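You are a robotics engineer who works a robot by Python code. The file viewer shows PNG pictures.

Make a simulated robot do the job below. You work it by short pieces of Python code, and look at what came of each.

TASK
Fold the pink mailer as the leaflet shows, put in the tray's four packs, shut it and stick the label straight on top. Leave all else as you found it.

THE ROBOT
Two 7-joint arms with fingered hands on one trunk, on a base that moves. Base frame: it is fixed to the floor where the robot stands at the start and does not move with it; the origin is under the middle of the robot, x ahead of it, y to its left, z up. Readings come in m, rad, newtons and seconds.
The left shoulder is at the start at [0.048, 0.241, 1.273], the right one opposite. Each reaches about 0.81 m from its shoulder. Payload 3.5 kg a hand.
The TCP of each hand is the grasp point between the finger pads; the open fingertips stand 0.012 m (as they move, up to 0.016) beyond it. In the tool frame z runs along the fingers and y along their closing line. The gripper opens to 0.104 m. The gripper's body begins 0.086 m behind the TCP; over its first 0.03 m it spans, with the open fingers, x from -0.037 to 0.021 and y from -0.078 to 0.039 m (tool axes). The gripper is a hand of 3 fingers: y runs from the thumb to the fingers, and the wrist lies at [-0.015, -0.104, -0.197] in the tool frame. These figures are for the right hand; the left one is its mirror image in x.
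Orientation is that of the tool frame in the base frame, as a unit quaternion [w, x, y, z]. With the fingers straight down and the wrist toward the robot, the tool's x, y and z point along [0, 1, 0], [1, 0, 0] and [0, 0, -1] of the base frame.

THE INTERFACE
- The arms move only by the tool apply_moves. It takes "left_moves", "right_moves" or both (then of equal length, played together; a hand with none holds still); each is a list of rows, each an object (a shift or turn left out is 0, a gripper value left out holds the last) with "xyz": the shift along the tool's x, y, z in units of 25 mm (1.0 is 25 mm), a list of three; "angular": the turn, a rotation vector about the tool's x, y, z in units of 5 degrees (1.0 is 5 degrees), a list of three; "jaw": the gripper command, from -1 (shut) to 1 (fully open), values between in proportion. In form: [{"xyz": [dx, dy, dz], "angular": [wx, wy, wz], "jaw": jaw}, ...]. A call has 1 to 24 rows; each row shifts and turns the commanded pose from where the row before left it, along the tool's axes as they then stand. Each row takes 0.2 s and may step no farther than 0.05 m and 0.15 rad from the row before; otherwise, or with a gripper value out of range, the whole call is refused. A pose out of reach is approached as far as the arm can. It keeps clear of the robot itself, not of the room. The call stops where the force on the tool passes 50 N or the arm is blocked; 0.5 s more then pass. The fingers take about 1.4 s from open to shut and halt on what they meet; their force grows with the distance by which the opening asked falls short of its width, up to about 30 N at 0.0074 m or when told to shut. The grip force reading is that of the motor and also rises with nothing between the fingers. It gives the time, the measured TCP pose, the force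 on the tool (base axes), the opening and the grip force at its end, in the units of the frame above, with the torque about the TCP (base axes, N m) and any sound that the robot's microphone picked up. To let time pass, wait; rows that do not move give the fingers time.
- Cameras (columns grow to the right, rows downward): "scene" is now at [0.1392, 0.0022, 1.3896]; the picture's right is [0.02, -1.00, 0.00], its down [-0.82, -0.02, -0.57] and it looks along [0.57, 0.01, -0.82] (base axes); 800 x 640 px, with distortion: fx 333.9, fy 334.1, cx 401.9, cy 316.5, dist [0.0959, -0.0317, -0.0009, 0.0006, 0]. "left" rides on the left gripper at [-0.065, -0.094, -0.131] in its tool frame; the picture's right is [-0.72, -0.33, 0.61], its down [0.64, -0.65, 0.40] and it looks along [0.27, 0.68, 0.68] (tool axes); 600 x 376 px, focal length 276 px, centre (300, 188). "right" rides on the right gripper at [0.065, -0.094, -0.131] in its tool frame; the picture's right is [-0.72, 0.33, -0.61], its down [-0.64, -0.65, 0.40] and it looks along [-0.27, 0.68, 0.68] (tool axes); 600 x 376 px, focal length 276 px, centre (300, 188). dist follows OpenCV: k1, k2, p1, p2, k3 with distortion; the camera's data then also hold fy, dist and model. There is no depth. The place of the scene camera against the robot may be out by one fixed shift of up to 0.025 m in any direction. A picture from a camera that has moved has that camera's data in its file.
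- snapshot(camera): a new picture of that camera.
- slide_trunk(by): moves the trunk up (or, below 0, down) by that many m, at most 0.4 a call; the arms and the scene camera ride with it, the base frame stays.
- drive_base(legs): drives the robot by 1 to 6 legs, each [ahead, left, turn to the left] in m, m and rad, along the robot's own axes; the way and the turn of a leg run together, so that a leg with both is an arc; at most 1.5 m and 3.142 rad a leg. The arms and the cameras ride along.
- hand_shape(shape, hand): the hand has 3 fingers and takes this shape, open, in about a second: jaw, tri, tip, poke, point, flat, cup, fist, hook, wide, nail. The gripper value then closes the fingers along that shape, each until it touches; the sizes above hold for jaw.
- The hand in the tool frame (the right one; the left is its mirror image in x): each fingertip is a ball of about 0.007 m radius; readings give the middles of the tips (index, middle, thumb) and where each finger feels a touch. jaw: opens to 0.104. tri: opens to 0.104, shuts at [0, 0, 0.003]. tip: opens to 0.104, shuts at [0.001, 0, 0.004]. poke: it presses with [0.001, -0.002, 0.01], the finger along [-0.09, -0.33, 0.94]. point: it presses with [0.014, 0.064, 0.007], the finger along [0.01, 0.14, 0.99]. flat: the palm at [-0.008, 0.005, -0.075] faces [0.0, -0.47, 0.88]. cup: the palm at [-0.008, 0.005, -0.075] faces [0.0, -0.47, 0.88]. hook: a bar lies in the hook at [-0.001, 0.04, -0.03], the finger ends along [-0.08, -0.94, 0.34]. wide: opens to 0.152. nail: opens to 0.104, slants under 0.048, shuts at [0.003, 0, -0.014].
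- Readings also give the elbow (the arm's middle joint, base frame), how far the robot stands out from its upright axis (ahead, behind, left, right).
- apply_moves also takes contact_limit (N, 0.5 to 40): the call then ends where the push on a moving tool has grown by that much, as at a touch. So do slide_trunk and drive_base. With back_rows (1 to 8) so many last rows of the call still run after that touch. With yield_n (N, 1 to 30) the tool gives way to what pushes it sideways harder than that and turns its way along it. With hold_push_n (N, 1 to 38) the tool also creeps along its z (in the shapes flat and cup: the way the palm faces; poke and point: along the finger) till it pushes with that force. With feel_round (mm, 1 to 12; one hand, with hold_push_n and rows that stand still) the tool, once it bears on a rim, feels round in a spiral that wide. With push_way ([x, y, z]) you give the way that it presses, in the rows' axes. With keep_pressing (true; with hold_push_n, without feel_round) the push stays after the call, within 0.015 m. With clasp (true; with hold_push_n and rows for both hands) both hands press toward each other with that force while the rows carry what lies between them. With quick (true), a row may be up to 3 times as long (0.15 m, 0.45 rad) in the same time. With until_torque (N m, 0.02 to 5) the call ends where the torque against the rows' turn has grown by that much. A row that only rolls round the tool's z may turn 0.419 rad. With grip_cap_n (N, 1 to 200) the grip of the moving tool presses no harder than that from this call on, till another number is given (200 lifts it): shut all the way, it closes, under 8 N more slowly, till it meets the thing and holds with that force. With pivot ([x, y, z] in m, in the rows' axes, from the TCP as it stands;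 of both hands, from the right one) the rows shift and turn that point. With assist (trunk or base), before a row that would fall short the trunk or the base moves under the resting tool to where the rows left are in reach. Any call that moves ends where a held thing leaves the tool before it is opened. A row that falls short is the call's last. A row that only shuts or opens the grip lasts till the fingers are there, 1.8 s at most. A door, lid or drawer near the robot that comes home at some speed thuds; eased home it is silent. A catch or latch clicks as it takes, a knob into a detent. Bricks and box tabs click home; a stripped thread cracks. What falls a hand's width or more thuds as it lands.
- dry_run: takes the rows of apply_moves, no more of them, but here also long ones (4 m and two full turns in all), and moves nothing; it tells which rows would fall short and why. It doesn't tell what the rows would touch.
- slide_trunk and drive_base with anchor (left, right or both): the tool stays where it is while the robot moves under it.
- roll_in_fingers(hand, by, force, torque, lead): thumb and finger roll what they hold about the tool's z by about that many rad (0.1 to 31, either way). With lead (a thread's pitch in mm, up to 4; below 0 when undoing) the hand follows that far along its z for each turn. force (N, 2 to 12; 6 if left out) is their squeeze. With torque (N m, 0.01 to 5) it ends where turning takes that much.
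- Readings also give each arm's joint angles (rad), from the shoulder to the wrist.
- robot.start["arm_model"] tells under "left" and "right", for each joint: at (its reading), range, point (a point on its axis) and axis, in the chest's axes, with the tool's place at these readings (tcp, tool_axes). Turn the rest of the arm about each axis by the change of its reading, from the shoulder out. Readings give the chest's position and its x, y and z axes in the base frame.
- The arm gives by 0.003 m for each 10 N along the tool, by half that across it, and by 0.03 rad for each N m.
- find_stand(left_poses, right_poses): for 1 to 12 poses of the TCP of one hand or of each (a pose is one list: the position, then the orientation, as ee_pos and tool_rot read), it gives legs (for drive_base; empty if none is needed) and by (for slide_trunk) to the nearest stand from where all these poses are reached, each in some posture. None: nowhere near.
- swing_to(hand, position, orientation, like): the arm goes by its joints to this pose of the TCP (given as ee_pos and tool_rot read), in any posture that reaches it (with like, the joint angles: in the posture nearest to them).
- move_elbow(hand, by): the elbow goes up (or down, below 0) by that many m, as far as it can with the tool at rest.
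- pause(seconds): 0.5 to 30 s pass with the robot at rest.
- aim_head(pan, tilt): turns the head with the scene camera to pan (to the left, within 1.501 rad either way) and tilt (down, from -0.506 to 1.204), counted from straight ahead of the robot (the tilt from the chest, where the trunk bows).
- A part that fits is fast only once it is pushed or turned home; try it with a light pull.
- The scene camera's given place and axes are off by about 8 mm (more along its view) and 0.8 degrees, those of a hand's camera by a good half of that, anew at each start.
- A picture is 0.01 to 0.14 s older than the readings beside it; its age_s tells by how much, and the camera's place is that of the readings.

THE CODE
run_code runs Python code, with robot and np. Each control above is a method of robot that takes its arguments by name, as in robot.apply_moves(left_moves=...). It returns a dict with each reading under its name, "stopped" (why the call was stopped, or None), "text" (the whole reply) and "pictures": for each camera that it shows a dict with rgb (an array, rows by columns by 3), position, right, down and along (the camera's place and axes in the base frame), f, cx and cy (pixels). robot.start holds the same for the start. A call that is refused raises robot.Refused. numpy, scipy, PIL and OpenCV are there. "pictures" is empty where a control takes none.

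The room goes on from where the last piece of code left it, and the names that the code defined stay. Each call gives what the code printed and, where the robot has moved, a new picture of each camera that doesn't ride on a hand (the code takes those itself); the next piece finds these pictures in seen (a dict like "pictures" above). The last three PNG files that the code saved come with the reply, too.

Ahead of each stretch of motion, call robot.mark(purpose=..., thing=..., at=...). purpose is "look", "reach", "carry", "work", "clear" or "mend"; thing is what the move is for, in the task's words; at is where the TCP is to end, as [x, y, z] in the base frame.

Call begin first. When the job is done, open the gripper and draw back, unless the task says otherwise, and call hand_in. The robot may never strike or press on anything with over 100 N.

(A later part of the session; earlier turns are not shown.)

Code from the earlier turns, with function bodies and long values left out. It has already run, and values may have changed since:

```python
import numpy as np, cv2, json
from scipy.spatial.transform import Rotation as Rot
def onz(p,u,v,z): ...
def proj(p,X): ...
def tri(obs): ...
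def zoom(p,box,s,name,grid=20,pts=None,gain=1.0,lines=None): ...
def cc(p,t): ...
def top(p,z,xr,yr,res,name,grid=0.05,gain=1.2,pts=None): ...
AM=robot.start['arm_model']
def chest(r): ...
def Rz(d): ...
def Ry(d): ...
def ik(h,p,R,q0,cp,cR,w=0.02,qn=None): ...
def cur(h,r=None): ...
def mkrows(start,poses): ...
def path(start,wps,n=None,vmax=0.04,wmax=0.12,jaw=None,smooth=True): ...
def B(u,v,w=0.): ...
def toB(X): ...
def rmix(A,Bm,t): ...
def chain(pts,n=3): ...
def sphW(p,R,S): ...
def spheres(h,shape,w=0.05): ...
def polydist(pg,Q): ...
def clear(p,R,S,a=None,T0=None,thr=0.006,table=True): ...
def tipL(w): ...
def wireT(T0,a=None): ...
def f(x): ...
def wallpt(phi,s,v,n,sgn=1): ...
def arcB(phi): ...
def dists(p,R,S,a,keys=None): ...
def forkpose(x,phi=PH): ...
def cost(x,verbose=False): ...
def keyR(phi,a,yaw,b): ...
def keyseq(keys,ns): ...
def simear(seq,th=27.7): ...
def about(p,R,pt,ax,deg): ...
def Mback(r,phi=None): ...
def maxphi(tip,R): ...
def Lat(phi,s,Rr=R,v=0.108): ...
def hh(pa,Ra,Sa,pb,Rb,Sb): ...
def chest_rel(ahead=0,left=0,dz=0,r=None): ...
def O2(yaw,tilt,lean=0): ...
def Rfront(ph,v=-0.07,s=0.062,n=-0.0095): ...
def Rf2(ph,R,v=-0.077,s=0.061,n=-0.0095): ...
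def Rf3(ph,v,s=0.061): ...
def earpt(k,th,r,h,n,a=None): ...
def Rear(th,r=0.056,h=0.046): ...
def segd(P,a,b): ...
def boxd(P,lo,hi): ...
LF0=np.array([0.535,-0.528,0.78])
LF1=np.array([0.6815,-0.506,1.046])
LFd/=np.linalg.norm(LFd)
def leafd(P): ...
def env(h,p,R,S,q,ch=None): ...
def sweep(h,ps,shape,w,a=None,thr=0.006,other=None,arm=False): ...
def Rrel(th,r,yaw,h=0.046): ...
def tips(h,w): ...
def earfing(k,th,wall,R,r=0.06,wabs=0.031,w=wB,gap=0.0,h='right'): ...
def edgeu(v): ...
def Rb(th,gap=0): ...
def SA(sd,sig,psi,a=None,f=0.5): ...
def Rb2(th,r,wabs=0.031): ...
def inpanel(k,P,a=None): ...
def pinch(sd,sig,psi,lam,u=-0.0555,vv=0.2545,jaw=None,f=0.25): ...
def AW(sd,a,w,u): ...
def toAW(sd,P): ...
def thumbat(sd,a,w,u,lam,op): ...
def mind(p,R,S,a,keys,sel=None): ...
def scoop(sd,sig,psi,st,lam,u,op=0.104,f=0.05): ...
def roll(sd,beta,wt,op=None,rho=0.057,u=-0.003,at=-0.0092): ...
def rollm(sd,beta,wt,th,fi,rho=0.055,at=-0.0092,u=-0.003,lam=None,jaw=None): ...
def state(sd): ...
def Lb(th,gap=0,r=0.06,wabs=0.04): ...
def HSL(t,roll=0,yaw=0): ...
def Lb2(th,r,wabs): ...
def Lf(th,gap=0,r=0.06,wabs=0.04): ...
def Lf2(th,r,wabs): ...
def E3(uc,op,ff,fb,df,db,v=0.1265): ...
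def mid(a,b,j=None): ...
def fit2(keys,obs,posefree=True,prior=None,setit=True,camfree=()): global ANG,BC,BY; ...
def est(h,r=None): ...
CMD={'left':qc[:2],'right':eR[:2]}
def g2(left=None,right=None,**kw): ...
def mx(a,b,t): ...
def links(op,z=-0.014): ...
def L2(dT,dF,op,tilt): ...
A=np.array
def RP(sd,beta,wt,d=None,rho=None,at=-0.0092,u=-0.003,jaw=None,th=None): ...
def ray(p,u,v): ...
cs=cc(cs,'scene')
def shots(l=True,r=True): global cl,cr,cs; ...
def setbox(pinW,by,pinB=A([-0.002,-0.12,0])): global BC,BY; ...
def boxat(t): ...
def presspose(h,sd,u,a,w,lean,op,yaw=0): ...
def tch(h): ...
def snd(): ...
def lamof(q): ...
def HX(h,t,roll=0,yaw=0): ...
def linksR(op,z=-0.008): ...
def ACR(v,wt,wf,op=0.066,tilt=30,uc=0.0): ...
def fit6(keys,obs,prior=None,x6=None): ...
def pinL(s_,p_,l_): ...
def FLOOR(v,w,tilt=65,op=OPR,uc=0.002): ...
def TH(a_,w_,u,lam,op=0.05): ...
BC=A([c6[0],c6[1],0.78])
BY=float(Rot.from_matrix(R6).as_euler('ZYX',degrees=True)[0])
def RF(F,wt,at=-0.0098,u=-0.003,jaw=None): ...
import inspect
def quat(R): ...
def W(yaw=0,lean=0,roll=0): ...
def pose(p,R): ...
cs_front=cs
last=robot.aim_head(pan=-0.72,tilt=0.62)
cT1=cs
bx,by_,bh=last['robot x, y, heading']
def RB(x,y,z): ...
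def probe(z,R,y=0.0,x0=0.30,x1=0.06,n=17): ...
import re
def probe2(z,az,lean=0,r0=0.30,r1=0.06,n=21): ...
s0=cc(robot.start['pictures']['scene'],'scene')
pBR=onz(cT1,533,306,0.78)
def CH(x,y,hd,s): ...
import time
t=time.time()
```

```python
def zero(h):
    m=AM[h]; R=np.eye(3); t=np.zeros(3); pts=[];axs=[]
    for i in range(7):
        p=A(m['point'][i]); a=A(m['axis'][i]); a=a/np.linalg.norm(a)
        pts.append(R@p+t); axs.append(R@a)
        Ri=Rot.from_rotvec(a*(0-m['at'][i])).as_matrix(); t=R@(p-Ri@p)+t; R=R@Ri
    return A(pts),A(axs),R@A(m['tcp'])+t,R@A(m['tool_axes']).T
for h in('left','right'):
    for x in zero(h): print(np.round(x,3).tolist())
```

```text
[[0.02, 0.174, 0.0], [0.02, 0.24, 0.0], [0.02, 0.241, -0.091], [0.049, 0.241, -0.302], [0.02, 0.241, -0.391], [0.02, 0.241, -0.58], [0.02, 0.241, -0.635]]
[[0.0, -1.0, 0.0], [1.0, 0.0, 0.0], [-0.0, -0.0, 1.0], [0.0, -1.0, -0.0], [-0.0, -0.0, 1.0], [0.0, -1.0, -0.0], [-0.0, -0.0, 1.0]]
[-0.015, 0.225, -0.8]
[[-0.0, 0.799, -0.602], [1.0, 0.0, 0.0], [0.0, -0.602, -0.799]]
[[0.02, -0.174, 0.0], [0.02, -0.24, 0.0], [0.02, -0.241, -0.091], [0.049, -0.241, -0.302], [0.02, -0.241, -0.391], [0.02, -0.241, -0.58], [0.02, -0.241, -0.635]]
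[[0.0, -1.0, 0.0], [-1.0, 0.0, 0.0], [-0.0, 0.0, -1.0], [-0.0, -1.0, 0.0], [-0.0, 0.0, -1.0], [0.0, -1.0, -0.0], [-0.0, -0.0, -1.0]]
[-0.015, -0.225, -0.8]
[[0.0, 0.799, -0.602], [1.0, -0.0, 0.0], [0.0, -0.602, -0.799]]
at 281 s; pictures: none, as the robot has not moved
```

```python
Z0={h:zero(h) for h in('left','right')}
LF0=A([0.535,-0.528,0.78]); LF1=A([0.684,-0.510,1.045]); LFd=A([0.084,-0.9965,0])
_q4=np.linspace(0.21,2.513,300); _e=A([0.029,0,-0.302])
def _w(q4): return _e+Rot.from_rotvec([0,-q4,0]).apply([-0.029,0,-0.278])
_d=A([np.linalg.norm(_w(q)) for q in _q4])
def aik(h,p,R,ch,psi=np.radians(np.arange(-180,180,6.))):
    """all postures by swivel; returns q[n,7], elbow[n,3], wrist, shoulder, dist"""
    cp,cR=ch; pts,ax,tcp,TR=Z0[h]; g=1 if h=='left' else -1
    U,_,Vt=np.linalg.svd(TR); TR=U@Vt
    R7=cR.T@R@TR.T; Wc=cR.T@(A(p)-cp)+R7@(pts[5]-tcp); S=pts[1]; v=Wc-S; d=np.linalg.norm(v)
    if d>_d[0] or d<_d[-1]: return None,None,cp+cR@Wc,cp+cR@S,d
    q4=np.interp(-d,-_d,_q4); w=_w(q4); n=v/d
    a1=w/np.linalg.norm(w); a2=_e-(_e@a1)*a1; a2/=np.linalg.norm(a2); F=np.c_[a1,a2,np.cross(a1,a2)]
    dn=A([0,0,-1.])-(-n[2])*n; dn/=np.linalg.norm(dn); out=g*np.cross(n,dn)
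    b2=np.cos(psi)[:,None]*dn+np.sin(psi)[:,None]*out
    R3=np.stack([np.tile(n,(len(psi),1)),b2,np.cross(n,b2)],2)@F.T
    e=Rot.from_matrix(R3).as_euler('YXZ'); sols=[]
    Rw=np.transpose(R3@Rot.from_rotvec([0,-q4,0]).as_matrix(),(0,2,1))@R7
    f=Rot.from_matrix(Rw).as_euler('ZYZ'); wrap=lambda x:(x+np.pi)%(2*np.pi)-np.pi
    Q=[];E=[]
    for ee in(e,np.c_[e[:,0]+np.pi,np.pi-e[:,1],e[:,2]+np.pi]):
        for ff in(f,np.c_[f[:,0]+np.pi,-f[:,1],f[:,2]+np.pi]):
            Q.append(wrap(np.c_[-ee[:,0],g*ee[:,1],g*ee[:,2],np.full(len(psi),q4),g*ff[:,0],-ff[:,1],g*ff[:,2],psi])); E.append(cp+(S+R3@_e)@cR.T)
    Q=np.vstack(Q);E=np.vstack(E); lo,hi=A(AM[h]['range']).T; ok=((Q[:,:7]>lo+0.05)&(Q[:,:7]<hi-0.05)).all(1)
    return Q[ok],E[ok],cp+cR@Wc,cp+cR@S,d
import warnings; warnings.simplefilter('ignore')
for h in('left','right'):
    Q,E,Wr,S,d=aik(h,*cur(h),chest(last)); i=np.linalg.norm(Q[:,:7]-last[h+'_joint angles'],axis=1).argmin(); print(Q[i].round(2),last[h+'_joint angles'],E[i].round(3),last[h+'_elbow'],d)
    Q,E,Wr,S,d=aik(h,*cur(h,robot.start),chest(robot.start)); i=np.linalg.norm(Q[:,:7]-robot.start[h+'_joint angles'],axis=1).argmin() if Q is not None and len(Q) else None
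    if i is not None: print('start',Q[i].round(2))
def armclear(S,E,Wr):
    t=np.linspace(0,1,9)[None,:,None]
    U=S+(E[:,None]-S)*t; Fo=E[:,None]+(Wr-E[:,None])*t
    P=np.concatenate([U,Fo],1); r=np.r_[np.linspace(0.065,0.055,9),np.linspace(0.055,0.042,9)]
    return (leafd(P.reshape(-1,3)).reshape(len(E),-1)-r).min(1)
PK={'white':((1.022,-0.745,0.795),-31),'yellow':((0.908,-0.742,0.795),-90),'red':((1.015,-0.868,0.795),-65),'green':((0.91,-0.86,0.795),-60)}
def evalstand(h,x,y,hd,s,items,verbose=True):
    ch=CH(x,y,hd,s); o=[]
    for nm,p,R in items:
        Q,E,Wr,S,d=aik(h,p,R,ch)
        if Q is None or not len(Q): o.append('%s d=%.3f NO'%(nm,d)); continue
        c=armclear(S,E,Wr); ps=np.degrees(Q[:,7]); m=(Q[:,5]<0.6)&(np.abs(ps)<125)
        if not m.any(): o.append('%s d=%.3f flip'%(nm,d)); continue
        good=m&(c>0.025)
        o.append('%s d=%.3f psi[%d,%d] clear[%s]'%(nm,d,ps[m].min(),ps[m].max(),'%d,%d'%(ps[good].min(),ps[good].max()) if good.any() else '-'))
    print(h,x,y,hd,s,'sh',S.round(2)); print('   '+'\n   '.join(o))
items=[(k,A(p),W(yw)) for k,(p,yw) in PK.items()]+[('box0',A([0.57,-0.18,0.80]),W(22)),('box0hi',A([0.55,-0.19,0.92]),W(22)),('box1',A([0.70,-0.10,0.80]),W(35)),('box2',A([0.85,-0.03,0.80]),W(30))]
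for st_ in((0.32,-0.55,-45,-0.05),(0.32,-0.52,-60,-0.05),(0.32,-0.65,-30,-0.05),(0.32,-0.55,-45,0.03)): evalstand('left',*st_,items)
for st_ in((0.32,-0.5,45,0.0),(0.32,-0.52,60,0.05)): evalstand('right',*st_,items)
```

```text
[ 1.09  0.17 -1.18  1.33  1.02 -1.1  -0.23  1.05] [1.059, 0.15, -1.133, 1.319, 0.997, -1.119, -0.257] [0.326 0.234 1.012] [0.3213, 0.2298, 1.0056] 0.4926572257372034
start [ 0.27  0.18 -0.53  2.21 -0.08 -1.73  0.54  0.31]
[ 0.77  0.69 -0.81  1.47  1.23 -0.79  0.14  1.05] [0.775, 0.688, -0.82, 1.466, 1.239, -0.785, 0.138] [ 0.259 -0.449  0.992] [0.2615, -0.4463, 0.9916] 0.46887078666350696
left 0.32 -0.55 -45 -0.05 sh [ 0.53 -0.42  1.22]
   white d=0.533 psi[-119,119] clear[-119,119]
   yellow d=0.501 psi[-119,119] clear[-119,119]
   red d=0.612 NO
   green d=0.531 psi[-42,119] clear[77,119]
   box0 d=0.320 psi[-108,11] clear[-108,11]
   box0hi d=0.248 NO
   box1 d=0.363 psi[-54,84] clear[-54,84]
   box2 d=0.473 psi[-108,119] clear[-108,119]
left 0.32 -0.52 -60 -0.05 sh [ 0.56 -0.45  1.22]
   white d=0.500 psi[-119,119] clear[-119,119]
   yellow d=0.469 psi[-119,119] clear[-119,119]
   red d=0.577 psi[-119,119] clear[-119,119]
   green d=0.496 psi[-119,119] clear[72,119]
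   box0 d=0.347 psi[-108,-84] clear[-108,-84]
   box0hi d=0.283 flip
   box1 d=0.382 psi[-119,84] clear[-119,84]
   box2 d=0.485 psi[-36,84] clear[-36,84]
left 0.32 -0.65 -30 -0.05 sh [ 0.49 -0.47  1.22]
   white d=0.544 psi[-119,119] clear[-119,119]
   yellow d=0.515 psi[-119,119] clear[-119,119]
   red d=0.618 NO
   green d=0.529 psi[-29,119] clear[90,119]
   box0 d=0.351 psi[-42,84] clear[-42,84]
   box0hi d=0.282 psi[-119,72] clear[-119,72]
   box1 d=0.411 psi[-119,119] clear[-119,119]
   box2 d=0.530 psi[-119,114] clear[-119,114]
left 0.32 -0.55 -45 0.03 sh [ 0.52 -0.41  1.3 ]
   white d=0.590 NO
   yellow d=0.560 psi[-119,119] clear[-119,119]
   red d=0.665 NO
   green d=0.588 NO
   box0 d=0.372 psi[-108,11] clear[-108,11]
   box0hi d=0.278 flip
   box1 d=0.412 psi[-42,96] clear[-42,96]
   box2 d=0.514 psi[-72,119] clear[-72,119]
right 0.32 -0.5 45 0.0 sh [ 0.52 -0.64  1.27]
   white d=0.494 psi[-119,119] clear[-119,119]
   yellow d=0.464 psi[-119,119] clear[-119,119]
   red d=0.536 psi[-119,119] clear[-119,119]
   green d=0.449 psi[-119,119] clear[-119,119]
   box0 d=0.491 psi[-6,119] clear[-6,119]
   box0hi d=0.428 psi[0,119] clear[0,119]
   box1 d=0.549 psi[0,119] clear[0,119]
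   box2 d=0.654 NO
right 0.32 -0.52 60 0.05 sh [ 0.55 -0.61  1.32]
   white d=0.512 psi[-102,119] clear[-102,119]
   yellow d=0.481 psi[-114,119] clear[-114,119]
   red d=0.555 psi[-90,119] clear[-90,119]
   green d=0.477 psi[-84,119] clear[-84,119]
   box0 d=0.503 psi[-18,119] clear[-18,119]
   box0hi d=0.430 psi[-11,119] clear[-11,119]
   box1 d=0.552 psi[-24,119] clear[-24,119]
   box2 d=0.648 NO
at 281 s; pictures: none, as the robot has not moved
```

```python
PS=np.radians(np.arange(-15,106,15.))
def evalstand(h,x,y,hd,s,items):
    ch=CH(x,y,hd,s); o=[]
    for nm,p,R in items:
        Q,E,Wr,S,d=aik(h,p,R,ch,PS)
        if Q is None or not len(Q): o.append('%-8s d=%.3f NO'%(nm,d)); continue
        c=armclear(S,E,Wr); t=''
        for ps in PS:
            m=np.where((np.abs(Q[:,7]-ps)<1e-6)&(Q[:,5]<0.3))[0]
            t+=' %5s'%('%.0f'%(c[m[0]]*1000) if len(m) else '.')
        o.append('%-8s d=%.3f'%(nm,d)+t)
    print(h,x,y,hd,s,'sh',S.round(2),np.degrees(PS).round()); print('   '+'\n   '.join(o))
def its(tilt=0):
    return [(k,A(p),W(yw)) for k,(p,yw) in PK.items()]+[('yellow0',A(PK['yellow'][0]),W(0)),('green0',A(PK['green'][0]),W(0)),('mid',A([0.9,-0.45,0.95]),W(-10)),('box0',A([0.57,-0.18,0.80]),W(22)),('box0hi',A([0.55,-0.19,0.92]),W(22)),('box1',A([0.70,-0.10,0.80]),W(35))]
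for st_ in((0.32,-0.5,45,0.0),(0.32,-0.5,45,0.05),(0.32,-0.52,60,0.05),(0.32,-0.42,60,0.0),(0.32,-0.45,30,0.0)): evalstand('right',*st_,its())
for st_ in((0.33,-0.62,-45,-0.05),(0.33,-0.72,-35,-0.05),(0.33,-0.62,-55,0.0)): evalstand('left',*st_,its())
```

```text
right 0.32 -0.5 45 0.0 sh [ 0.52 -0.64  1.27] [-15.   0.  15.  30.  45.  60.  75.  90. 105.]
   white    d=0.494   -44   -44   -51   -51   -47   -42   -13    20    54
   yellow   d=0.464   -46   -42   -40   -40   -41   -44   -17    23    59
   red      d=0.536   -44   -55   -45   -39   -41   -25    -3    23    49
   green    d=0.449   -51   -38   -50   -41   -34   -36   -37   -21     3
   yellow0  d=0.415   -44   -43   -45   -37   -32   -33   -33   -32   -14
   green0   d=0.464   -44   -44   -47   -38   -37   -43   -46   -47   -35
   mid      d=0.353   -22   -43   -51   -53   -34    18    72   116   121
   box0     d=0.491     .    83    50    24    12    16    36    68   103
   box0hi   d=0.428     .    98    58     .     .     .    68   111   151
   box1     d=0.549     .    74    54    40    32    34    48    66    88
right 0.32 -0.5 45 0.05 sh [ 0.52 -0.65  1.32] [-15.   0.  15.  30.  45.  60.  75.  90. 105.]
   white    d=0.531   -49   -44   -39   -35   -26   -10    12    36    59
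   yellow   d=0.503   -49   -51   -51   -50   -43   -20     6    34    63
   red      d=0.569     0    -3    -1     1     8    18    30    44    58
   green    d=0.486   -42   -47   -38   -35   -39   -40   -31   -13     8
   yellow0  d=0.454   -45   -42   -34   -34   -36   -37   -35   -27   -11
   green0   d=0.498   -44   -45   -41   -34   -40   -44   -47   -44   -29
   mid      d=0.386     2   -12   -18   -23   -11    35    91   117   121
   box0     d=0.527     .   113    86    66    54    54    69    96   127
   box0hi   d=0.456     .   118    80    51    37    53    92   138   180
   box1     d=0.585 NO
right 0.32 -0.52 60 0.05 sh [ 0.55 -0.61  1.32] [-15.   0.  15.  30.  45.  60.  75.  90. 105.]
   white    d=0.512   -46   -52   -44   -38   -31   -14    10    37    64
   yellow   d=0.481   -42   -47   -50   -51   -48   -24     4    36    68
   red      d=0.555   -15   -21   -20   -12    -4     9    26    44    64
   green    d=0.477   -47   -43   -45   -35   -38   -41   -33   -14     7
   yellow0  d=0.445   -40   -47   -40   -32   -37   -38   -38   -30   -14
   green0   d=0.498   -42   -42   -47   -38   -36   -42   -45   -43   -29
   mid      d=0.346    -2   -17   -23   -30   -16    37    98   119   121
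   box0     d=0.503   119    84    54    33    27    40    70   105   139
   box0hi   d=0.430   138    91    52    28     .    62   108   152   190
   box1     d=0.552   101    79    61    49    48    58    77    99   121
right 0.32 -0.42 60 0.0 sh [ 0.55 -0.5   1.27] [-15.   0.  15.  30.  45.  60.  75.  90. 105.]
   white    d=0.510   -47   -51   -42   -51   -44   -33   -10    15    43
   yellow   d=0.463   -46   -47   -45   -42   -50   -49   -24     8    42
   red      d=0.568    -1   -11   -17   -16    -9     2    17    32    47
   green    d=0.492   -54   -48   -48   -45   -42   -34   -39   -26    -6
   yellow0  d=0.457   -52   -43   -42   -47   -37   -34   -39   -40     .
   green0   d=0.534   -53   -50   -49   -38   -48   -39   -33   -35   -30
   mid      d=0.278    19   -21   -42   -36   -30    -4    53   110   120
   box0     d=0.390    89    37    -1    -2    19    50    89   125   156
   box0hi   d=0.314   109     .     .     .     .     .     .     .   184
   box1     d=0.433    95    50    18     6     7    33    67   104   136
right 0.32 -0.45 30 0.0 sh [ 0.48 -0.63  1.27] [-15.   0.  15.  30.  45.  60.  75.  90. 105.]
   white    d=0.529   -47   -53   -49   -44   -40   -33   -12    14    39
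   yellow   d=0.498   -38   -39   -41   -42   -42   -40   -17    12    41
   red      d=0.571   -25   -27   -24   -19   -13    -4     7    20    34
   green    d=0.481   -44   -43   -47   -39   -34   -37   -39   -25    -4
   yellow0  d=0.445   -38   -45   -43   -36   -32   -34   -34   -32   -19
   green0   d=0.492   -49   -40   -46   -35   -38   -43   -46   -47   -37
   mid      d=0.386   -10   -30   -37   -42   -39     0    56   108   118
   box0     d=0.487     .   109    74    45    26    22    33    62   102
   box0hi   d=0.422     .     .    79     .     .    27    58   105   151
   box1     d=0.556     .     .     .    66    56    52    59    73    93
left 0.33 -0.62 -45 -0.05 sh [ 0.54 -0.49  1.22] [-15.   0.  15.  30.  45.  60.  75.  90. 105.]
   white    d=0.495   -52   -45   -49   -39   -13    14    38    59    79
   yellow   d=0.467   -43   -54   -31   -11     9    31    51    71    89
   red      d=0.568   -24   -18   -10    -3     8    20    33    45    56
   green    d=0.483   -44   -43   -47   -51   -40    -8    23    49    73
   yellow0  d=0.419   -42   -53   -40   -22   -15    -0    26    52    68
   green0   d=0.496   -48   -49   -46   -45   -45   -18    12    40    54
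   mid      d=0.278     .    16    65    94   116   131   138   138   138
   box0     d=0.374     .     .    90     .     .     .     .     .     .
   box0hi   d=0.312     .     .     .   153     .     .     .     .     .
   box1     d=0.417    47    78   118   144   156   162   162     .     .
left 0.33 -0.72 -35 -0.05 sh [ 0.52 -0.56  1.22] [-15.   0.  15.  30.  45.  60.  75.  90. 105.]
   white    d=0.496   -43   -48   -54   -45   -38   -17    12    41    68
   yellow   d=0.473   -51   -40   -49   -47   -22    -5    20    47    73
   red      d=0.561   -47   -44   -34   -22    -8     6    21    37    51
   green    d=0.468   -50   -49   -41   -55   -41   -27     4    37    68
   yellow0  d=0.404   -48   -47   -52   -42   -31   -21     1    35    60
   green0   d=0.467   -48   -47   -55   -49   -46   -31    -1    31    51
   mid      d=0.324     .   -17    39    70    96   116   129   136   138
   box0     d=0.422    35    72   119   166   178   180   180     .     .
   box0hi   d=0.366     .     .   150   175   180   180     .     .     .
   box1     d=0.477    53    84   118   147   164   173   179     .     .
left 0.33 -0.62 -55 0.0 sh [ 0.55 -0.52  1.27] [-15.   0.  15.  30.  45.  60.  75.  90. 105.]
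   white    d=0.502   -53   -43   -56   -35    -3    30    58    85   107
   yellow   d=0.478   -44   -52   -43   -24     6    37    64    91   112
   red      d=0.569     1     5    12    23    35    49    62    74    85
   green    d=0.487   -45   -46   -41   -52   -17    19    51    80   106
   yellow0  d=0.428   -44   -45   -53   -27   -17    14    47    65    68
   green0   d=0.497   -46   -46   -55   -49   -26     9    42    53    54
   mid      d=0.295   -45    -1    44    77   104   124   135   138   138
   box0     d=0.429     .     .     .   142     .     .     .     .     .
   box0hi   d=0.360 NO
   box1     d=0.468     .    71   108   142   164   179   189   194     .
at 281 s; pictures: none, as the robot has not moved
```

```python
PS=np.radians(np.arange(15,106,15.))
def its2(bc):
    b=A([*bc,0.80])
    return [(k,A(p),W(yw)) for k,(p,yw) in PK.items()]+[('green0',A(PK['green'][0]),W(-10)),('green90',A(PK['green'][0]),W(-100)),('mid',A([0.92,-0.45,0.92]),W(-5)),('mid2',A([0.72,-0.22,0.92]),W(45)),
      ('y90 R',b+[0,-0.047,0],W(92)),('y90 L',b+[0,0.047,0],W(92)),('y90 hi',b+[0,0,0.1],W(92)),('y0 R',b+[0,-0.05,0],W(2)),('y0 L',b+[0,0.05,0],W(2)),('y0 hi',b+[0,0,0.1],W(2))]
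for st_ in((0.32,-0.62,-50,0.0),(0.32,-0.60,-60,0.0),(0.32,-0.65,-40,0.0),(0.32,-0.55,-75,0.0),(0.32,-0.62,-50,0.04)): evalstand('left',*st_,its2((0.68,-0.02)))
```

```text
left 0.32 -0.62 -50 0.0 sh [ 0.54 -0.5   1.27] [ 15.  30.  45.  60.  75.  90. 105.]
   white    d=0.524   -47   -32    -5    25    53    76    98
   yellow   d=0.498   -38   -22     5    35    62    85   107
   red      d=0.592 NO
   green    d=0.509   -49   -46   -22    10    43    71    95
   green0   d=0.510   -49   -44   -29     1    32    48    52
   green90  d=0.558   -19    -4    12    31    50    68    83
   mid      d=0.331    45    74    98   116   127   131   131
   mid2     d=0.287   121   171   194   201   201     .     .
   y90 R    d=0.451   118   156   177   192   200   205     .
   y90 L    d=0.524   140   158   175   186   195   201     .
   y90 hi   d=0.437   140   167   188   201   207     .     .
   y0 R     d=0.524   155   171   184   195   202   205     .
   y0 L     d=0.611 NO
   y0 hi    d=0.526   175   187   197   204   207     .     .
left 0.32 -0.6 -60 0.0 sh [ 0.55 -0.52  1.27] [ 15.  30.  45.  60.  75.  90. 105.]
   white    d=0.504   -55   -35    -3    30    58    84   107
   yellow   d=0.480   -42   -24     6    37    64    91   112
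   red      d=0.571    15    24    36    49    62    73    83
   green    d=0.488   -41   -52   -18    18    51    80   106
   green0   d=0.489   -55   -50   -26    10    45    58    60
   green90  d=0.537   -33   -13    10    35    58    79    99
   mid      d=0.322    36    66    92   112   125   131   131
   mid2     d=0.297    97   154     .     .   199     .     .
   y90 R    d=0.460    98   135   158   174   186   193     .
   y90 L    d=0.535   123   141   156   169   178   185     .
   y90 hi   d=0.449   122   149   171   186   195     .     .
   y0 R     d=0.540   140   154   167   178   186   191     .
   y0 L     d=0.627 NO
   y0 hi    d=0.543   163   173   183   190   195     .     .
left 0.32 -0.65 -40 0.0 sh [ 0.51 -0.5   1.27] [ 15.  30.  45.  60.  75.  90. 105.]
   white    d=0.544   -41   -25    -6    16    40    63    84
   yellow   d=0.518   -50   -25    -2    24    50    74    95
   red      d=0.613 NO
   green    d=0.528   -47   -47   -26     3    30    57    80
   green0   d=0.526   -44   -47   -44   -11    17    34    41
   green90  d=0.578     5    11    19    29    38    47    55
   mid      d=0.351    47    76    98   115   126   131   131
   mid2     d=0.292   140   183   198   201   201     .     .
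   y90 R    d=0.454   136   174   194   208   216   219     .
   y90 L    d=0.526   157   175   191   202   210   215   218
   y90 hi   d=0.440   158   185   204   216   221     .     .
   y0 R     d=0.522   172   189   202   211   217   220     .
   y0 L     d=0.608 NO
   y0 hi    d=0.523   191   203   212   219   222     .     .
left 0.32 -0.55 -75 0.0 sh [ 0.56 -0.53  1.27] [ 15.  30.  45.  60.  75.  90. 105.]
   white    d=0.491   -53   -33     0    32    62    91   113
   yellow   d=0.467   -46   -24     7    37    67    94   116
   red      d=0.556     1    16    34    50    67    84    98
   green    d=0.474   -47   -45   -11    25    58    89   112
   green0   d=0.474   -46   -52   -17    20    52    63    64
   green90  d=0.522   -37   -13    14    39    64    88   107
   mid      d=0.316    27    59    87   109   123     .     .
   mid2     d=0.304    79     .     .     .     .     .     .
   y90 R    d=0.467    83   120   144   162   175   183     .
   y90 L    d=0.544   112   129   143   156   166   174     .
   y90 hi   d=0.458   108   136   159   176   187     .     .
   y0 R     d=0.550     .   143   155   165   174   180     .
   y0 L     d=0.639 NO
   y0 hi    d=0.555     .   164   173   180   186     .     .
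left 0.32 -0.62 -50 0.04 sh [ 0.53 -0.49  1.31] [ 15.  30.  45.  60.  75.  90. 105.]
   white    d=0.554   -19    -3    18    40    64    84   103
   yellow   d=0.529   -47   -23     8    39    66    91   114
   red      d=0.621 NO
   green    d=0.541   -42   -28    -4    24    51    71    84
   green0   d=0.541   -51   -39   -18     6    24    35    41
   green90  d=0.588 NO
   mid      d=0.356    45    74    98   116   127   131   131
   mid2     d=0.308   134   174   194   201   201     .     .
   y90 R    d=0.473   128   170   196   215   228   236     .
   y90 L    d=0.542   159   178   195   209   220   228   233
   y90 hi   d=0.451   154   186   212   230   241     .     .
   y0 R     d=0.541   176   193   207   220   230   236   240
   y0 L     d=0.624 NO
   y0 hi    d=0.534   200   214   226   235   242     .     .
at 281 s; pictures: none, as the robot has not moved
```

```python
PSF=np.radians(np.arange(-60,140,1.5))
def hand_env(h,p,R,w,pack=None):
    Sx=spheres(h,'jaw',w); Wd=sphW(p,R,Sx); P=Wd[:,:3]; r=Wd[:,3]
    return {'leaf':(leafd(P)-r).min(),'disp':(boxd(P,[0.643,-0.487,0.78],[0.79,-0.364,0.856])-r).min()},Sx
def sim(h,ps,ch,q0=None,psi0=None,w=0.06,every=2,box=True,hold=None):
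    q=None if q0 is None else A(q0); lo,hi=A(AM[h]['range']).T
    for i,x in enumerate(ps):
        Q,E,Wr,S,d=aik(h,x[0],x[1],ch,PSF)
        if Q is None or not len(Q): print(i,'NO d=%.3f'%d); continue
        if q is None or hold is not None:
            tp=psi0 if hold is None else hold
            k=np.argmin(np.abs(Q[:,7]-np.radians(tp))+(10*(Q[:,5]>0) if q is None else 0.02*np.abs(Q[:,:7]-q).max(1)))
        else: k=np.linalg.norm(Q[:,:7]-q,axis=1).argmin()
        jump=0 if q is None else np.abs(Q[k,:7]-q).max(); q=Q[k,:7]
        ww=w if x[2] is None else (x[2]+1)*0.052
        o,Sx=hand_env(h,x[0],x[1],ww)
        t=np.linspace(0,1,7)[:,None]; fo=np.c_[E[k]+(Wr-E[k])*t,np.full(7,0.05)]
        ac=armclear(S,E[k:k+1],Wr)[0]
        if i%every==0 or i==len(ps)-1 or ac<0.03 or jump>0.35:
            print(i,np.round(x[0],2),'d%.2f psi%.0f'%(d,np.degrees(Q[k,7])),q.round(2),'j%.2f'%jump,'el',E[k].round(2),'arm%.0f'%(ac*1000),' '.join('%s%.0f'%(a,b*1000) for a,b in o.items() if b<0.07),clear(x[0],x[1],Sx,thr=0.03,table=False) if box else '')
    return q
BC_now,BY_now=BC.copy(),BY
BC=A([0.70,-0.03,0.78]);BY=6.0
ch=CH(0.32,-0.61,-58,0.0); print(_d[0],_d[-1])
for nm in('white','yellow'):
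    p,yw=PK[nm]; p=A(p)
    ps=path([p,W(yw)],[[p+[0,0.02,0.08],W(yw+5)],[A([0.95,-0.50,0.90]),W(0)],[A([0.80,-0.32,0.90]),W(40)],[A([0.70,-0.21,0.90]),W(70)],[B(0,0.0,0.11),W(96)],[B(0,0.045,0.09),W(96)],[B(0,0.045,0.02),W(96)]],n=30)
    print(nm); sim('left',ps,ch,psi0=75)
BC,BY=BC_now.copy(),BY_now
```

```text
0.5828899295625358 0.2355725990827658
white
0 [ 1.02 -0.74  0.81] d0.49 psi75 [ 0.36  0.98 -0.54  1.32  0.57 -0.76  0.83] j0.00 el [ 0.79 -0.46  1.11] arm63  
2 [ 1.02 -0.72  0.88] d0.45 psi79 [ 0.26  1.15 -0.43  1.56  0.61 -0.92  0.97] j0.11 el [ 0.81 -0.42  1.15] arm99  
4 [ 1.   -0.65  0.88] d0.41 psi102 [-0.09  1.43 -0.36  1.77  0.56 -0.84  1.43] j0.26 el [ 0.81 -0.38  1.22] arm149  
6 [ 0.98 -0.58  0.89] d0.38 psi129 [-0.02  1.74 -0.77  1.93  0.4  -0.73  2.01] j0.24 el [ 0.82 -0.38  1.3 ] arm151  
8 [ 0.96 -0.52  0.9 ] d0.35 psi139 [ 0.25  1.87 -1.19  2.05  0.26 -0.73  2.27] j0.30 el [ 0.8  -0.37  1.34] arm133  
10 [ 0.92 -0.46  0.9 ] d0.32 psi139 [ 0.69  1.94 -1.69  2.18  0.21 -0.85  2.35] j0.22 el [ 0.77 -0.33  1.34] arm104  
12 [ 0.87 -0.41  0.9 ] d0.30 psi139 [ 0.99  2.06 -2.04  2.28  0.17 -0.97  2.42] j0.16 el [ 0.73 -0.29  1.34] arm86 disp54 
14 [ 0.83 -0.35  0.9 ] d0.28 psi139 [ 1.18  2.24 -2.28  2.33  0.14 -1.03  2.45] j0.10 el [ 0.68 -0.26  1.33] arm92 disp34 
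16 [ 0.78 -0.3   0.9 ] d0.28 psi139 [ 1.27  2.42 -2.41  2.34  0.14 -1.04  2.45] j0.08 el [ 0.62 -0.23  1.33] arm114 disp48 
18 [ 0.74 -0.26  0.9 ] d0.29 psi77 [-1.09 -0.1   1.05  2.32  0.27 -1.29  1.36] j3.49 el [ 0.4  -0.29  1.14] arm140  
20 [ 0.7  -0.21  0.9 ] d0.30 psi78 [-1.1  -0.2   1.13  2.27  0.3  -1.3   1.41] j0.04 el [ 0.38 -0.31  1.15] arm173  
22 [ 0.7  -0.14  0.9 ] d0.35 psi78 [-1.09 -0.11  1.23  2.03  0.39 -1.29  1.44] j0.12 el [ 0.4  -0.29  1.15] arm199  
24 [ 0.7  -0.07  0.89] d0.42 psi78 [-1.09  0.01  1.3   1.75  0.47 -1.27  1.46] j0.15 el [ 0.43 -0.27  1.15] arm197  
26 [ 0.7  -0.    0.88] d0.48 psi78 [-1.07  0.15  1.34  1.39  0.53 -1.16  1.39] j0.19 el [ 0.47 -0.26  1.15] arm193  lid:cam+[-0] tuck:cam+[-2] wR:cam+[24]
28 [0.7  0.01 0.82] d0.52 psi78 [-0.97  0.23  1.27  1.11  0.49 -0.97  1.36] j0.12 el [ 0.5  -0.26  1.12] arm183  floor:i0+[26] lid:cam+[-4] eFL:m5+[22] eBL:i5+[22] sL:i6+[24] t1L:i6+[17] t2L:i6_[15]
29 [0.7  0.01 0.8 ] d0.53 psi78 [-0.94  0.25  1.25  1.04  0.47 -0.92  1.37] j0.07 el [ 0.51 -0.27  1.11] arm179  floor:i0+[8] lid:cam+[-5] eFL:m6+[20] eBL:i6+[20] sL:i6+[24] t1L:m7+[22] t2L:i6_[15]
yellow
0 [ 0.91 -0.74  0.82] d0.47 psi75 [ 0.06  1.01 -0.26  1.49  1.42 -0.74 -0.69] j0.00 el [ 0.78 -0.41  1.11] arm73  
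2 [ 0.91 -0.71  0.88] d0.42 psi85 [-0.24  1.21 -0.03  1.75  1.36 -0.66 -0.32] j0.19 el [ 0.79 -0.37  1.16] arm122  
4 [ 0.92 -0.67  0.88] d0.39 psi79 [-0.52  1.08  0.3   1.86  1.07 -0.73  0.  ] j0.15 el [ 0.75 -0.33  1.15] arm113  
6 [ 0.93 -0.63  0.89] d0.37 psi72 [-0.62  0.91  0.48  1.96  0.85 -0.85  0.24] j0.12 el [ 0.71 -0.31  1.12] arm97  
8 [ 0.93 -0.59  0.89] d0.36 psi66 [-0.65  0.77  0.6   2.02  0.68 -0.97  0.43] j0.09 el [ 0.68 -0.31  1.1 ] arm88  
10 [ 0.94 -0.55  0.89] d0.35 psi60 [-0.64  0.66  0.68  2.06  0.54 -1.1   0.59] j0.08 el [ 0.65 -0.31  1.09] arm82  
12 [ 0.95 -0.51  0.9 ] d0.35 psi56 [-0.62  0.58  0.75  2.07  0.43 -1.23  0.75] j0.09 el [ 0.63 -0.31  1.07] arm81  
14 [ 0.91 -0.45  0.9 ] d0.32 psi54 [-0.71  0.4   0.85  2.2   0.32 -1.32  0.88] j0.11 el [ 0.57 -0.3   1.07] arm75  
16 [ 0.85 -0.38  0.9 ] d0.29 psi56 [-0.81  0.16  0.96  2.31  0.25 -1.35  0.97] j0.11 el [ 0.5  -0.3   1.07] arm82 disp42 
18 [ 0.8  -0.31  0.9 ] d0.28 psi60 [-0.88 -0.04  1.07  2.34  0.24 -1.34  1.05] j0.09 el [ 0.43 -0.31  1.09] arm107 disp41 
20 [ 0.74 -0.26  0.9 ] d0.28 psi63 [-0.9  -0.18  1.18  2.32  0.24 -1.35  1.13] j0.07 el [ 0.39 -0.33  1.1 ] arm138  
22 [ 0.7 -0.2  0.9] d0.31 psi66 [-0.92 -0.25  1.29  2.23  0.28 -1.36  1.22] j0.07 el [ 0.38 -0.34  1.11] arm183  
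24 [ 0.7  -0.11  0.89] d0.38 psi66 [-0.93 -0.1   1.4   1.92  0.36 -1.35  1.28] j0.17 el [ 0.41 -0.31  1.11] arm193  t1R:t0_[28] t2R:t0+[30]
26 [ 0.7  -0.02  0.89] d0.46 psi66 [-0.95  0.09  1.47  1.51  0.41 -1.29  1.3 ] j0.22 el [ 0.46 -0.28  1.12] arm188  lid:cam+[5] tuck:cam+[-2] wR:cam+[15]
28 [0.7  0.01 0.82] d0.52 psi66 [-0.87  0.2   1.43  1.13  0.38 -1.03  1.24] j0.14 el [ 0.5  -0.28  1.1 ] arm176  floor:i0+[30] lid:cam+[-4] tuck:cam+[29] eFL:m4+[23] eBL:i4+[23] sL:i6+[24] t1L:i6_[17] t2L:i6_[15]
29 [0.7  0.01 0.8 ] d0.53 psi66 [-0.84  0.23  1.41  1.04  0.36 -0.97  1.24] j0.09 el [ 0.51 -0.28  1.09] arm171  floor:i0+[8] lid:cam+[-5] eFL:m6+[20] eBL:i6+[20] sL:i6+[24] t1L:m7+[22] t2L:i6_[15]
at 281 s; pictures: none, as the robot has not moved
```

```python
top(s0,0.80,(0.5,1.15),(-0.65,0.15),0.0008,'a.png',gain=1.5)
BC=A([0.78,-0.06,0.78]);BY=25.0
ch=CH(0.325,-0.66,-45,0.0)
for nm in('white','yellow'):
    p,yw=PK[nm]; p=A(p)
    ps=path([p,W(yw)],[[p+[0,0.02,0.08],W(yw+2)],[A([0.96,-0.50,0.90]),W(yw/2)],[A([0.86,-0.30,0.90]),W(10)],[B(-0.01,-0.06,0.115),W(25)],[B(0,0.045,0.09),W(25)],[B(0,0.045,0.02),W(25)]],n=30)
    print(nm); sim('left',ps,ch,psi0=78,every=3)
    print('held'); sim('left',ps,ch,hold=75,every=3)
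BC,BY=BC_now.copy(),BY_now
```

```text
white
0 [ 1.02 -0.74  0.81] d0.51 psi78 [ 0.72  0.87 -0.96  1.2   0.66 -0.69  0.75] j0.00 el [ 0.78 -0.47  1.11] arm58  
3 [ 1.01 -0.7   0.88] d0.46 psi84 [ 0.69  1.12 -0.92  1.52  0.7  -0.83  0.88] j0.10 el [ 0.79 -0.41  1.16] arm105  
6 [ 0.99 -0.61  0.89] d0.42 psi101 [ 0.43  1.41 -0.86  1.75  0.65 -0.72  1.16] j0.11 el [ 0.77 -0.35  1.21] arm143  
9 [ 0.96 -0.52  0.9 ] d0.39 psi126 [ 0.15  1.73 -0.89  1.89  0.4  -0.51  1.68] j0.21 el [ 0.75 -0.32  1.3 ] arm151  
12 [ 0.93 -0.43  0.9 ] d0.36 psi139 [ 0.44  1.89 -1.39  2.    0.05 -0.5   2.14] j0.18 el [ 0.73 -0.3   1.34] arm141  
15 [ 0.88 -0.35  0.9 ] d0.36 psi139 [ 0.94  2.04 -1.93  2.03 -0.02 -0.49  2.15] j0.14 el [ 0.66 -0.26  1.34] arm160 disp64 
18 [ 0.85 -0.26  0.9 ] d0.38 psi139 [ 1.16  2.22 -2.18  1.95 -0.05 -0.39  2.13] j0.06 el [ 0.6  -0.24  1.34] arm209  
21 [ 0.82 -0.17  0.9 ] d0.42 psi139 [ 1.28  2.34 -2.3   1.75 -0.06 -0.21  2.1 ] j0.07 el [ 0.56 -0.23  1.33] arm211  t1R:i0_[30]
24 [ 0.78 -0.08  0.89] d0.48 psi138 [ 1.45  2.4  -2.4   1.43 -0.22  0.03  2.21] j0.19 el [ 0.53 -0.22  1.3 ] arm211  
27 [ 0.76 -0.02  0.85] d0.54 psi129 [ 1.79  2.42 -2.51  0.95 -0.29  0.32  2.06] j0.14 el [ 0.53 -0.23  1.22] arm208  front:t2+[28] lid:i6+[28]
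29 [ 0.76 -0.02  0.8 ] d0.56 psi115 [ 2.08  2.44 -2.51  0.71 -0.54  0.41  2.08] j0.10 el [ 0.54 -0.24  1.16] arm195  floor:i0+[8] front:t6+[26] back:i6+[26]
held
0 [ 1.02 -0.74  0.81] d0.51 psi75 [ 0.69  0.85 -0.89  1.2   0.64 -0.71  0.71] j0.00 el [ 0.78 -0.47  1.11] arm52  
3 [ 1.01 -0.7   0.88] d0.46 psi75 [ 0.53  1.04 -0.67  1.52  0.67 -0.9   0.77] j0.14 el [ 0.77 -0.41  1.13] arm87  
6 [ 0.99 -0.61  0.89] d0.42 psi75 [-0.06  1.11 -0.08  1.75  0.64 -0.94  0.78] j0.21 el [ 0.73 -0.34  1.13] arm106  
9 [ 0.96 -0.52  0.9 ] d0.39 psi75 [-0.58  1.01  0.46  1.89  0.67 -0.93  0.69] j0.16 el [ 0.66 -0.29  1.14] arm119  
12 [ 0.93 -0.43  0.9 ] d0.36 psi75 [-0.86  0.8   0.75  2.    0.66 -0.93  0.68] j0.08 el [ 0.59 -0.26  1.14] arm130  
15 [ 0.88 -0.35  0.9 ] d0.36 psi75 [-0.98  0.58  0.92  2.03  0.67 -0.91  0.63] j0.07 el [ 0.52 -0.25  1.14] arm156 disp64 
18 [ 0.85 -0.26  0.9 ] d0.38 psi75 [-1.03  0.41  1.06  1.95  0.77 -0.86  0.49] j0.07 el [ 0.47 -0.26  1.14] arm202  
21 [ 0.82 -0.17  0.9 ] d0.42 psi75 [-1.04  0.34  1.18  1.75  0.94 -0.81  0.28] j0.07 el [ 0.45 -0.26  1.14] arm206  t1R:i0_[30]
24 [ 0.78 -0.08  0.89] d0.48 psi75 [-1.03  0.36  1.26  1.43  1.18 -0.75 -0.04] j0.17 el [ 0.45 -0.26  1.15] arm205  
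27 [ 0.76 -0.02  0.85] d0.54 psi75 [-0.95  0.49  1.26  0.95  1.54 -0.69 -0.55] j0.14 el [ 0.49 -0.26  1.14] arm197  front:t2+[28] lid:i6+[28]
29 [ 0.76 -0.02  0.8 ] d0.56 psi75 [-0.84  0.56  1.17  0.71  1.7  -0.62 -0.79] j0.09 el [ 0.53 -0.26  1.12] arm184  floor:i0+[8] front:t6+[26] back:i6+[26]
yellow
0 [ 0.91 -0.74  0.81] d0.49 psi78 [ 0.51  0.97 -0.77  1.37  1.54 -0.73 -0.82] j0.00 el [ 0.77 -0.43  1.11] arm67  
3 [ 0.92 -0.69  0.88] d0.44 psi90 [ 0.41  1.26 -0.72  1.65  1.57 -0.65 -0.54] j0.10 el [ 0.77 -0.36  1.18] arm130  
6 [ 0.94 -0.59  0.89] d0.42 psi115 [-0.21  1.59 -0.38  1.73  1.72 -0.27 -0.34] j0.51 el [ 0.76 -0.33  1.26] arm166  
9 [ 0.96 -0.5   0.9 ] d0.42 psi132 [ 0.31  1.77 -1.11  1.73  2.13 -0.04 -0.47] j0.25 el [ 0.75 -0.31  1.31] arm191  
11 [ 0.94 -0.45  0.9 ] d0.40 psi139 [ 0.42  1.86 -1.35  1.84  2.62  0.14 -0.8 ] j0.40 el [ 0.73 -0.3   1.33] arm178  
12 [ 0.93 -0.43  0.9 ] d0.39 psi139 [ 0.59  1.9  -1.53  1.89  2.78  0.2  -0.93] j0.19 el [ 0.71 -0.29  1.33] arm172  
13 [ 0.92 -0.41  0.9 ] d0.38 psi99 [ 1.85  2.19 -2.26  1.93  0.92 -0.53  0.52] j1.87 el [ 0.61 -0.23  1.22] arm167  
15 [ 0.89 -0.37  0.9 ] d0.37 psi95 [ 1.89  2.35 -2.24  1.98  0.79 -0.63  0.66] j0.08 el [ 0.56 -0.23  1.21] arm169  
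18 [ 0.86 -0.3   0.9 ] d0.36 psi96 [ 1.83  2.5  -2.21  2.01  0.64 -0.69  0.93] j0.16 el [ 0.51 -0.23  1.21] arm183  
21 [ 0.82 -0.2   0.9 ] d0.40 psi115 [ 1.58  2.51 -2.22  1.82  0.7  -0.39  1.06] j0.10 el [ 0.51 -0.22  1.27] arm211  
24 [ 0.79 -0.1   0.89] d0.46 psi136 [ 1.42  2.41 -2.37  1.51  0.8  -0.04  1.18] j0.16 el [ 0.53 -0.22  1.3 ] arm211  
25 [ 0.78 -0.07  0.88] d0.49 psi139 [ 1.47  2.39 -2.45  1.34  0.17  0.09  1.81] j0.63 el [ 0.54 -0.22  1.29] arm211  
27 [ 0.76 -0.02  0.85] d0.54 psi131 [ 1.76  2.41 -2.51  0.97 -0.25  0.32  2.05] j0.35 el [ 0.53 -0.22  1.23] arm208  front:t2+[30] lid:i6+[28]
29 [ 0.76 -0.02  0.8 ] d0.56 psi115 [ 2.08  2.44 -2.51  0.71 -0.54  0.41  2.08] j0.11 el [ 0.54 -0.24  1.16] arm195  floor:i0+[8] front:t6+[26] back:i6+[26]
held
0 [ 0.91 -0.74  0.81] d0.49 psi75 [ 0.47  0.94 -0.7   1.37  1.51 -0.77 -0.82] j0.00 el [ 0.76 -0.43  1.1 ] arm62  
3 [ 0.92 -0.69  0.88] d0.44 psi75 [ 0.17  1.1  -0.31  1.65  1.41 -0.84 -0.57] j0.20 el [ 0.75 -0.37  1.13] arm104  
6 [ 0.94 -0.59  0.89] d0.42 psi75 [-0.35  1.08  0.25  1.73  1.32 -0.82 -0.39] j0.17 el [ 0.7  -0.31  1.14] arm125  
9 [ 0.96 -0.5   0.9 ] d0.42 psi75 [-0.65  0.99  0.61  1.73  1.26 -0.81 -0.24] j0.10 el [ 0.65 -0.28  1.14] arm153  
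12 [ 0.93 -0.43  0.9 ] d0.39 psi75 [-0.87  0.8   0.81  1.89  1.03 -0.81  0.09] j0.10 el [ 0.59 -0.26  1.14] arm156  
15 [ 0.89 -0.37  0.9 ] d0.37 psi75 [-0.97  0.62  0.92  1.98  0.84 -0.84  0.36] j0.08 el [ 0.53 -0.25  1.14] arm164  
18 [ 0.86 -0.3   0.9 ] d0.36 psi75 [-1.02  0.47  1.    2.01  0.71 -0.89  0.58] j0.07 el [ 0.48 -0.25  1.14] arm180  
21 [ 0.82 -0.2   0.9 ] d0.40 psi75 [-1.04  0.35  1.14  1.82  0.89 -0.82  0.35] j0.08 el [ 0.45 -0.26  1.14] arm205  
24 [ 0.79 -0.1   0.89] d0.46 psi75 [-1.04  0.35  1.25  1.51  1.12 -0.76  0.05] j0.14 el [ 0.45 -0.26  1.15] arm206  
27 [ 0.76 -0.02  0.85] d0.54 psi75 [-0.97  0.48  1.27  0.97  1.53 -0.7  -0.53] j0.18 el [ 0.49 -0.25  1.14] arm198  front:t2+[30] lid:i6+[28]
29 [ 0.76 -0.02  0.8 ] d0.56 psi75 [-0.84  0.56  1.17  0.71  1.7  -0.62 -0.79] j0.10 el [ 0.53 -0.26  1.12] arm184  floor:i0+[8] front:t6+[26] back:i6+[26]
at 281 s; pictures: a.png
```

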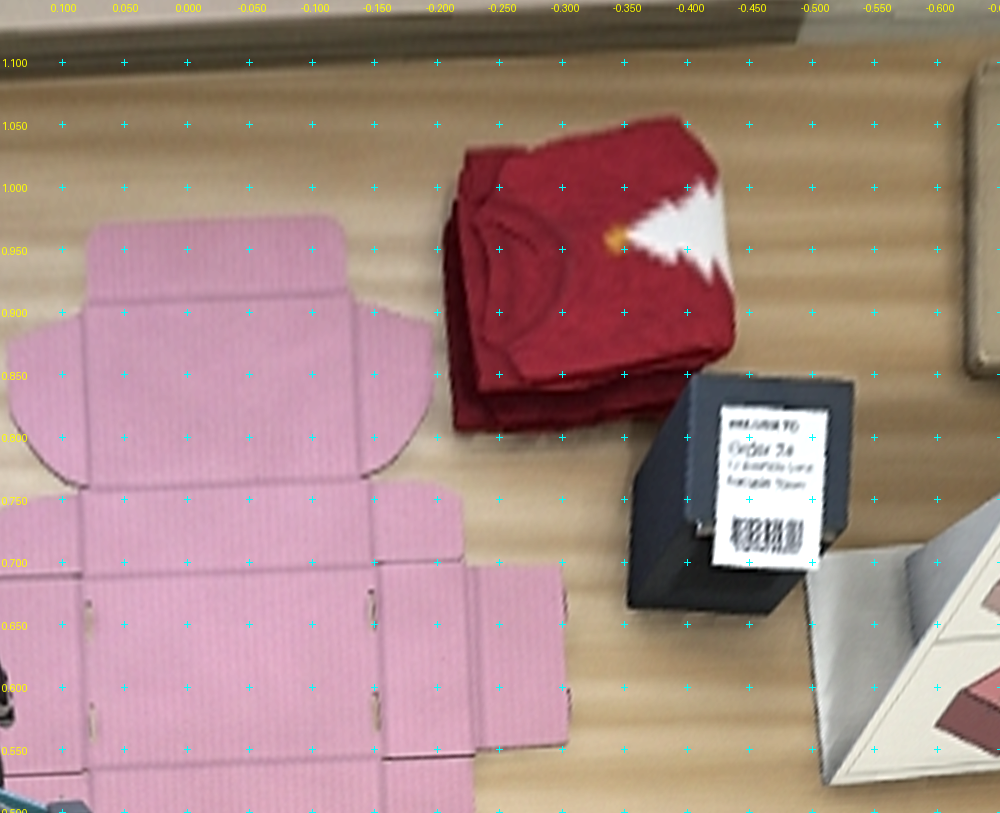

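```python
pr=cur('right')[0]
robot.mark(purpose='clear',thing='pink mailer',at=[float(pr[0]),float(pr[1]),float(pr[2]+0.09)])
last=robot.slide_trunk(by=0.09,anchor='left')
print(last['text'])
for h in CMD: CMD[h]=est(h)
```

```text
time: 283.0
left_ee_pos: [0.5215, -0.0701, 0.8087]
left_tool_rot: [-0.042, 0.98, 0.194, -0.007]
left_ft_force: [-1.5, -0.7, 6.5]
left_moment: [-0.04, 0.0, 0.01]
left_gripper_width: 0.0118
left_finger_force: 12.1
left_shape: jaw
left_fingertips: [[-0.0051, 0.0101, 0.0029], [0.0101, 0.0098, 0.0017], [0.001, -0.0108, 0.0023]]
left_touch: [[-0.005, 0.0043, 0.0025], [0.0111, 0.0046, 0.0021], [0.0011, -0.0037, 0.0013]]
left_joint angles: [0.949, 0.009, -1.161, 0.88, 1.08, -0.888, -0.548]
left_elbow: [0.2893, 0.1821, 1.082]
right_ee_pos: [0.5712, -0.1881, 0.8842]
right_tool_rot: [-0.174, 0.533, 0.818, 0.131]
right_ft_force: [-1.0, 0.1, 0.2]
right_moment: [0.01, -0.01, 0.02]
right_gripper_width: 0.0645
right_finger_force: 0.1
right_shape: jaw
right_fingertips: [[0.0063, 0.04, 0.0042], [-0.0108, 0.0399, 0.0037], [0.0001, -0.0412, 0.0031]]
right_joint angles: [0.681, 0.546, -0.634, 1.337, 1.178, -0.925, 0.01]
right_elbow: [0.2442, -0.4145, 1.0652]
trunk travel left (down, up): [-0.368, 0.386]
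robot x, y, heading: [0.0137, -0.0431, 0.038]
stands out: [0.627, 0.24, 0.303, 0.458]
chest position: [0.0411, -0.0402, 1.2721]
chest axes: [[0.9962, 0.0355, -0.0801], [-0.0356, 0.9994, 0.0001], [0.08, 0.0027, 0.9968]]
head pan, tilt: [-0.721, 0.62]
at 283 s; pictures: scene
```

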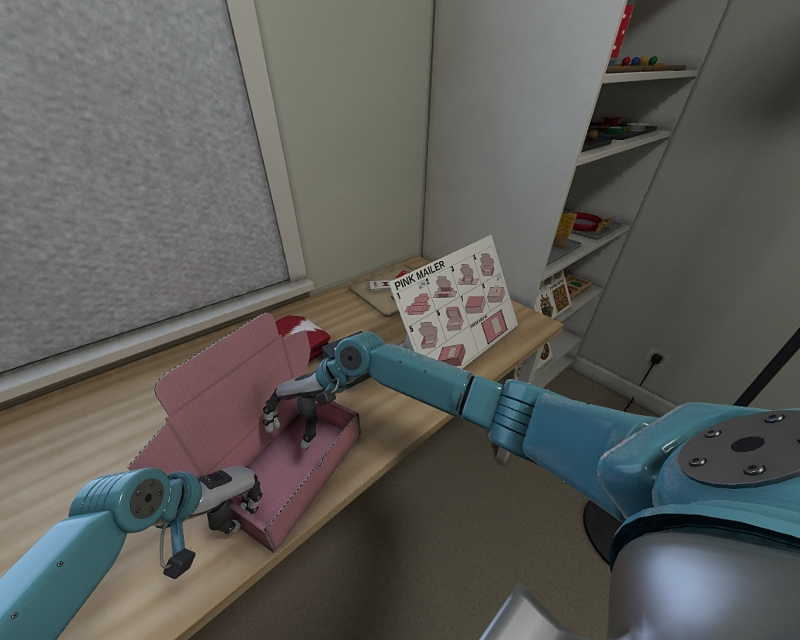

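```python
shots(False,False); cT2=cs
print('shiny',tri([(cT1,532,606),(cT2,520,583)]), 'same in front pic?',proj(cs_front,[tri([(cT1,532,606),(cT2,520,583)])[0]]))
print('lamp pole dir',ray(cT2,800,335),ray(cT2,738,403)); print('disc',[onz(cT2,*p,0.02).round(2) for p in((592,500),(584,522),(592,545),(610,566))])
def base(): 
    x,y,h=last['robot x, y, heading']; return x,y,np.degrees(h)
def RB(x,y,z,b=None):
    b=b or base(); return A([b[0],b[1],0])+Rz(b[2])@A([x,y,z])
def toRB(p,b=None):
    b=b or base(); return Rz(-b[2])@(A(p)-A([b[0],b[1],0]))
stow=[RB(0.17,-0.29,0.845),W(base()[2]+55,0),None]
psR=path(CMD['right'],[[A([0.54,-0.22,0.90]),CMD['right'][1]],[A([0.36,-0.33,0.87]),rmix(CMD['right'][1],stow[1],0.6)],stow],n=16,jaw=-0.2)
sim('right',psR,chest(last),q0=last['right_joint angles'],every=3)
pL,RL=CMD['left']; print(toB(pL),BY)
tgtL=[A([0.531,0.0955,pL[2]+0.006]),Rz(15-BY)@RL,-1]
psL=[[pL+[0,0,0.002],RL,-1],[pL+[0,0,0.005],RL,-1]]+path([pL+[0,0,0.005],RL],[tgtL],n=14,jaw=-1)
sim('left',psL,chest(last),q0=last['left_joint angles'],every=5,box=False)
g2(left=psL,right=psR,dry=True)
```

```text
shiny (array([ 0.1646, -0.2415,  1.0477]), [0.021, 0.021]) same in front pic? [[763.9714 588.4539]]
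lamp pole dir (array([ 0.1373, -0.1004,  1.4327]), array([-0.0681, -0.9099, -0.4093])) (array([ 0.1373, -0.1004,  1.4327]), array([-0.0603, -0.8325, -0.5508]))
disc [array([ 0.19, -1.16,  0.02]), array([ 0.17, -1.05,  0.02]), array([ 0.12, -1.  ,  0.02]), array([ 0.05, -0.98,  0.02])]
0 [ 0.56 -0.2   0.89] d0.48 psi49 [ 0.66  0.58 -0.61  1.39  1.19 -0.94  0.02] j0.05 el [ 0.24 -0.43  1.06] arm206  
3 [ 0.5  -0.25  0.89] d0.43 psi59 [ 0.45  0.8  -0.53  1.67  1.26 -0.93 -0.03] j0.08 el [ 0.18 -0.48  1.07] arm222  front:m0+[25]
6 [ 0.42 -0.29  0.88] d0.39 psi74 [ 0.21  1.04 -0.48  1.87  1.36 -0.8  -0.2 ] j0.09 el [ 0.12 -0.53  1.11] arm257  
9 [ 0.35 -0.33  0.87] d0.36 psi96 [-0.14  1.32 -0.4   2.03  1.48 -0.53 -0.41] j0.12 el [ 0.09 -0.57  1.18] arm305  
12 [ 0.27 -0.33  0.86] d0.31 psi124 [-0.45  1.59 -0.47  2.23  0.79 -0.16  0.16] j0.48 el [ 0.1  -0.58  1.25] arm374  
13 [ 0.24 -0.33  0.85] d0.30 psi132 [-0.29  1.63 -0.74  2.28  0.08 -0.14  0.77] j0.70 el [ 0.1  -0.58  1.26] arm398  
14 [ 0.21 -0.33  0.85] d0.29 psi139 [-0.24  1.64 -0.9   2.32 -0.41 -0.19  1.16] j0.49 el [ 0.1  -0.58  1.26] arm421  
15 [ 0.19 -0.33  0.84] d0.28 psi139 [ 0.67  1.64 -1.83  2.34 -0.3  -0.19  0.96] j0.93 el [ 0.08 -0.58  1.26] arm433  
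[-0.0049  0.1186  0.0268] 22.29013415437778
0 [ 0.52 -0.07  0.81] d0.55 psi56 [ 0.95  0.01 -1.17  0.88  1.09 -0.88 -0.54] j0.01 el [0.29 0.19 1.09] arm509  
5 [ 0.52 -0.03  0.81] d0.54 psi56 [ 0.93  0.13 -1.12  0.98  1.13 -0.94 -0.63] j0.03 el [0.29 0.22 1.08] arm552  
10 [0.53 0.04 0.81] d0.53 psi56 [ 0.9   0.26 -1.04  1.04  1.21 -1.   -0.81] j0.04 el [0.28 0.26 1.08] arm613  
15 [0.53 0.1  0.81] d0.53 psi56 [ 0.88  0.35 -0.96  1.03  1.28 -1.07 -0.99] j0.02 el [0.27 0.29 1.08] arm668  
every row is in reach
left fingertips at the last pose, as now bent (base frame): [[0.529, 0.086, 0.808], [0.545, 0.09, 0.81], [0.53, 0.107, 0.811]]
right fingertips at the last pose, as now bent (base frame): [[0.211, -0.29, 0.841], [0.225, -0.299, 0.841], [0.172, -0.361, 0.842]]
at 283 s; pictures: scene
```

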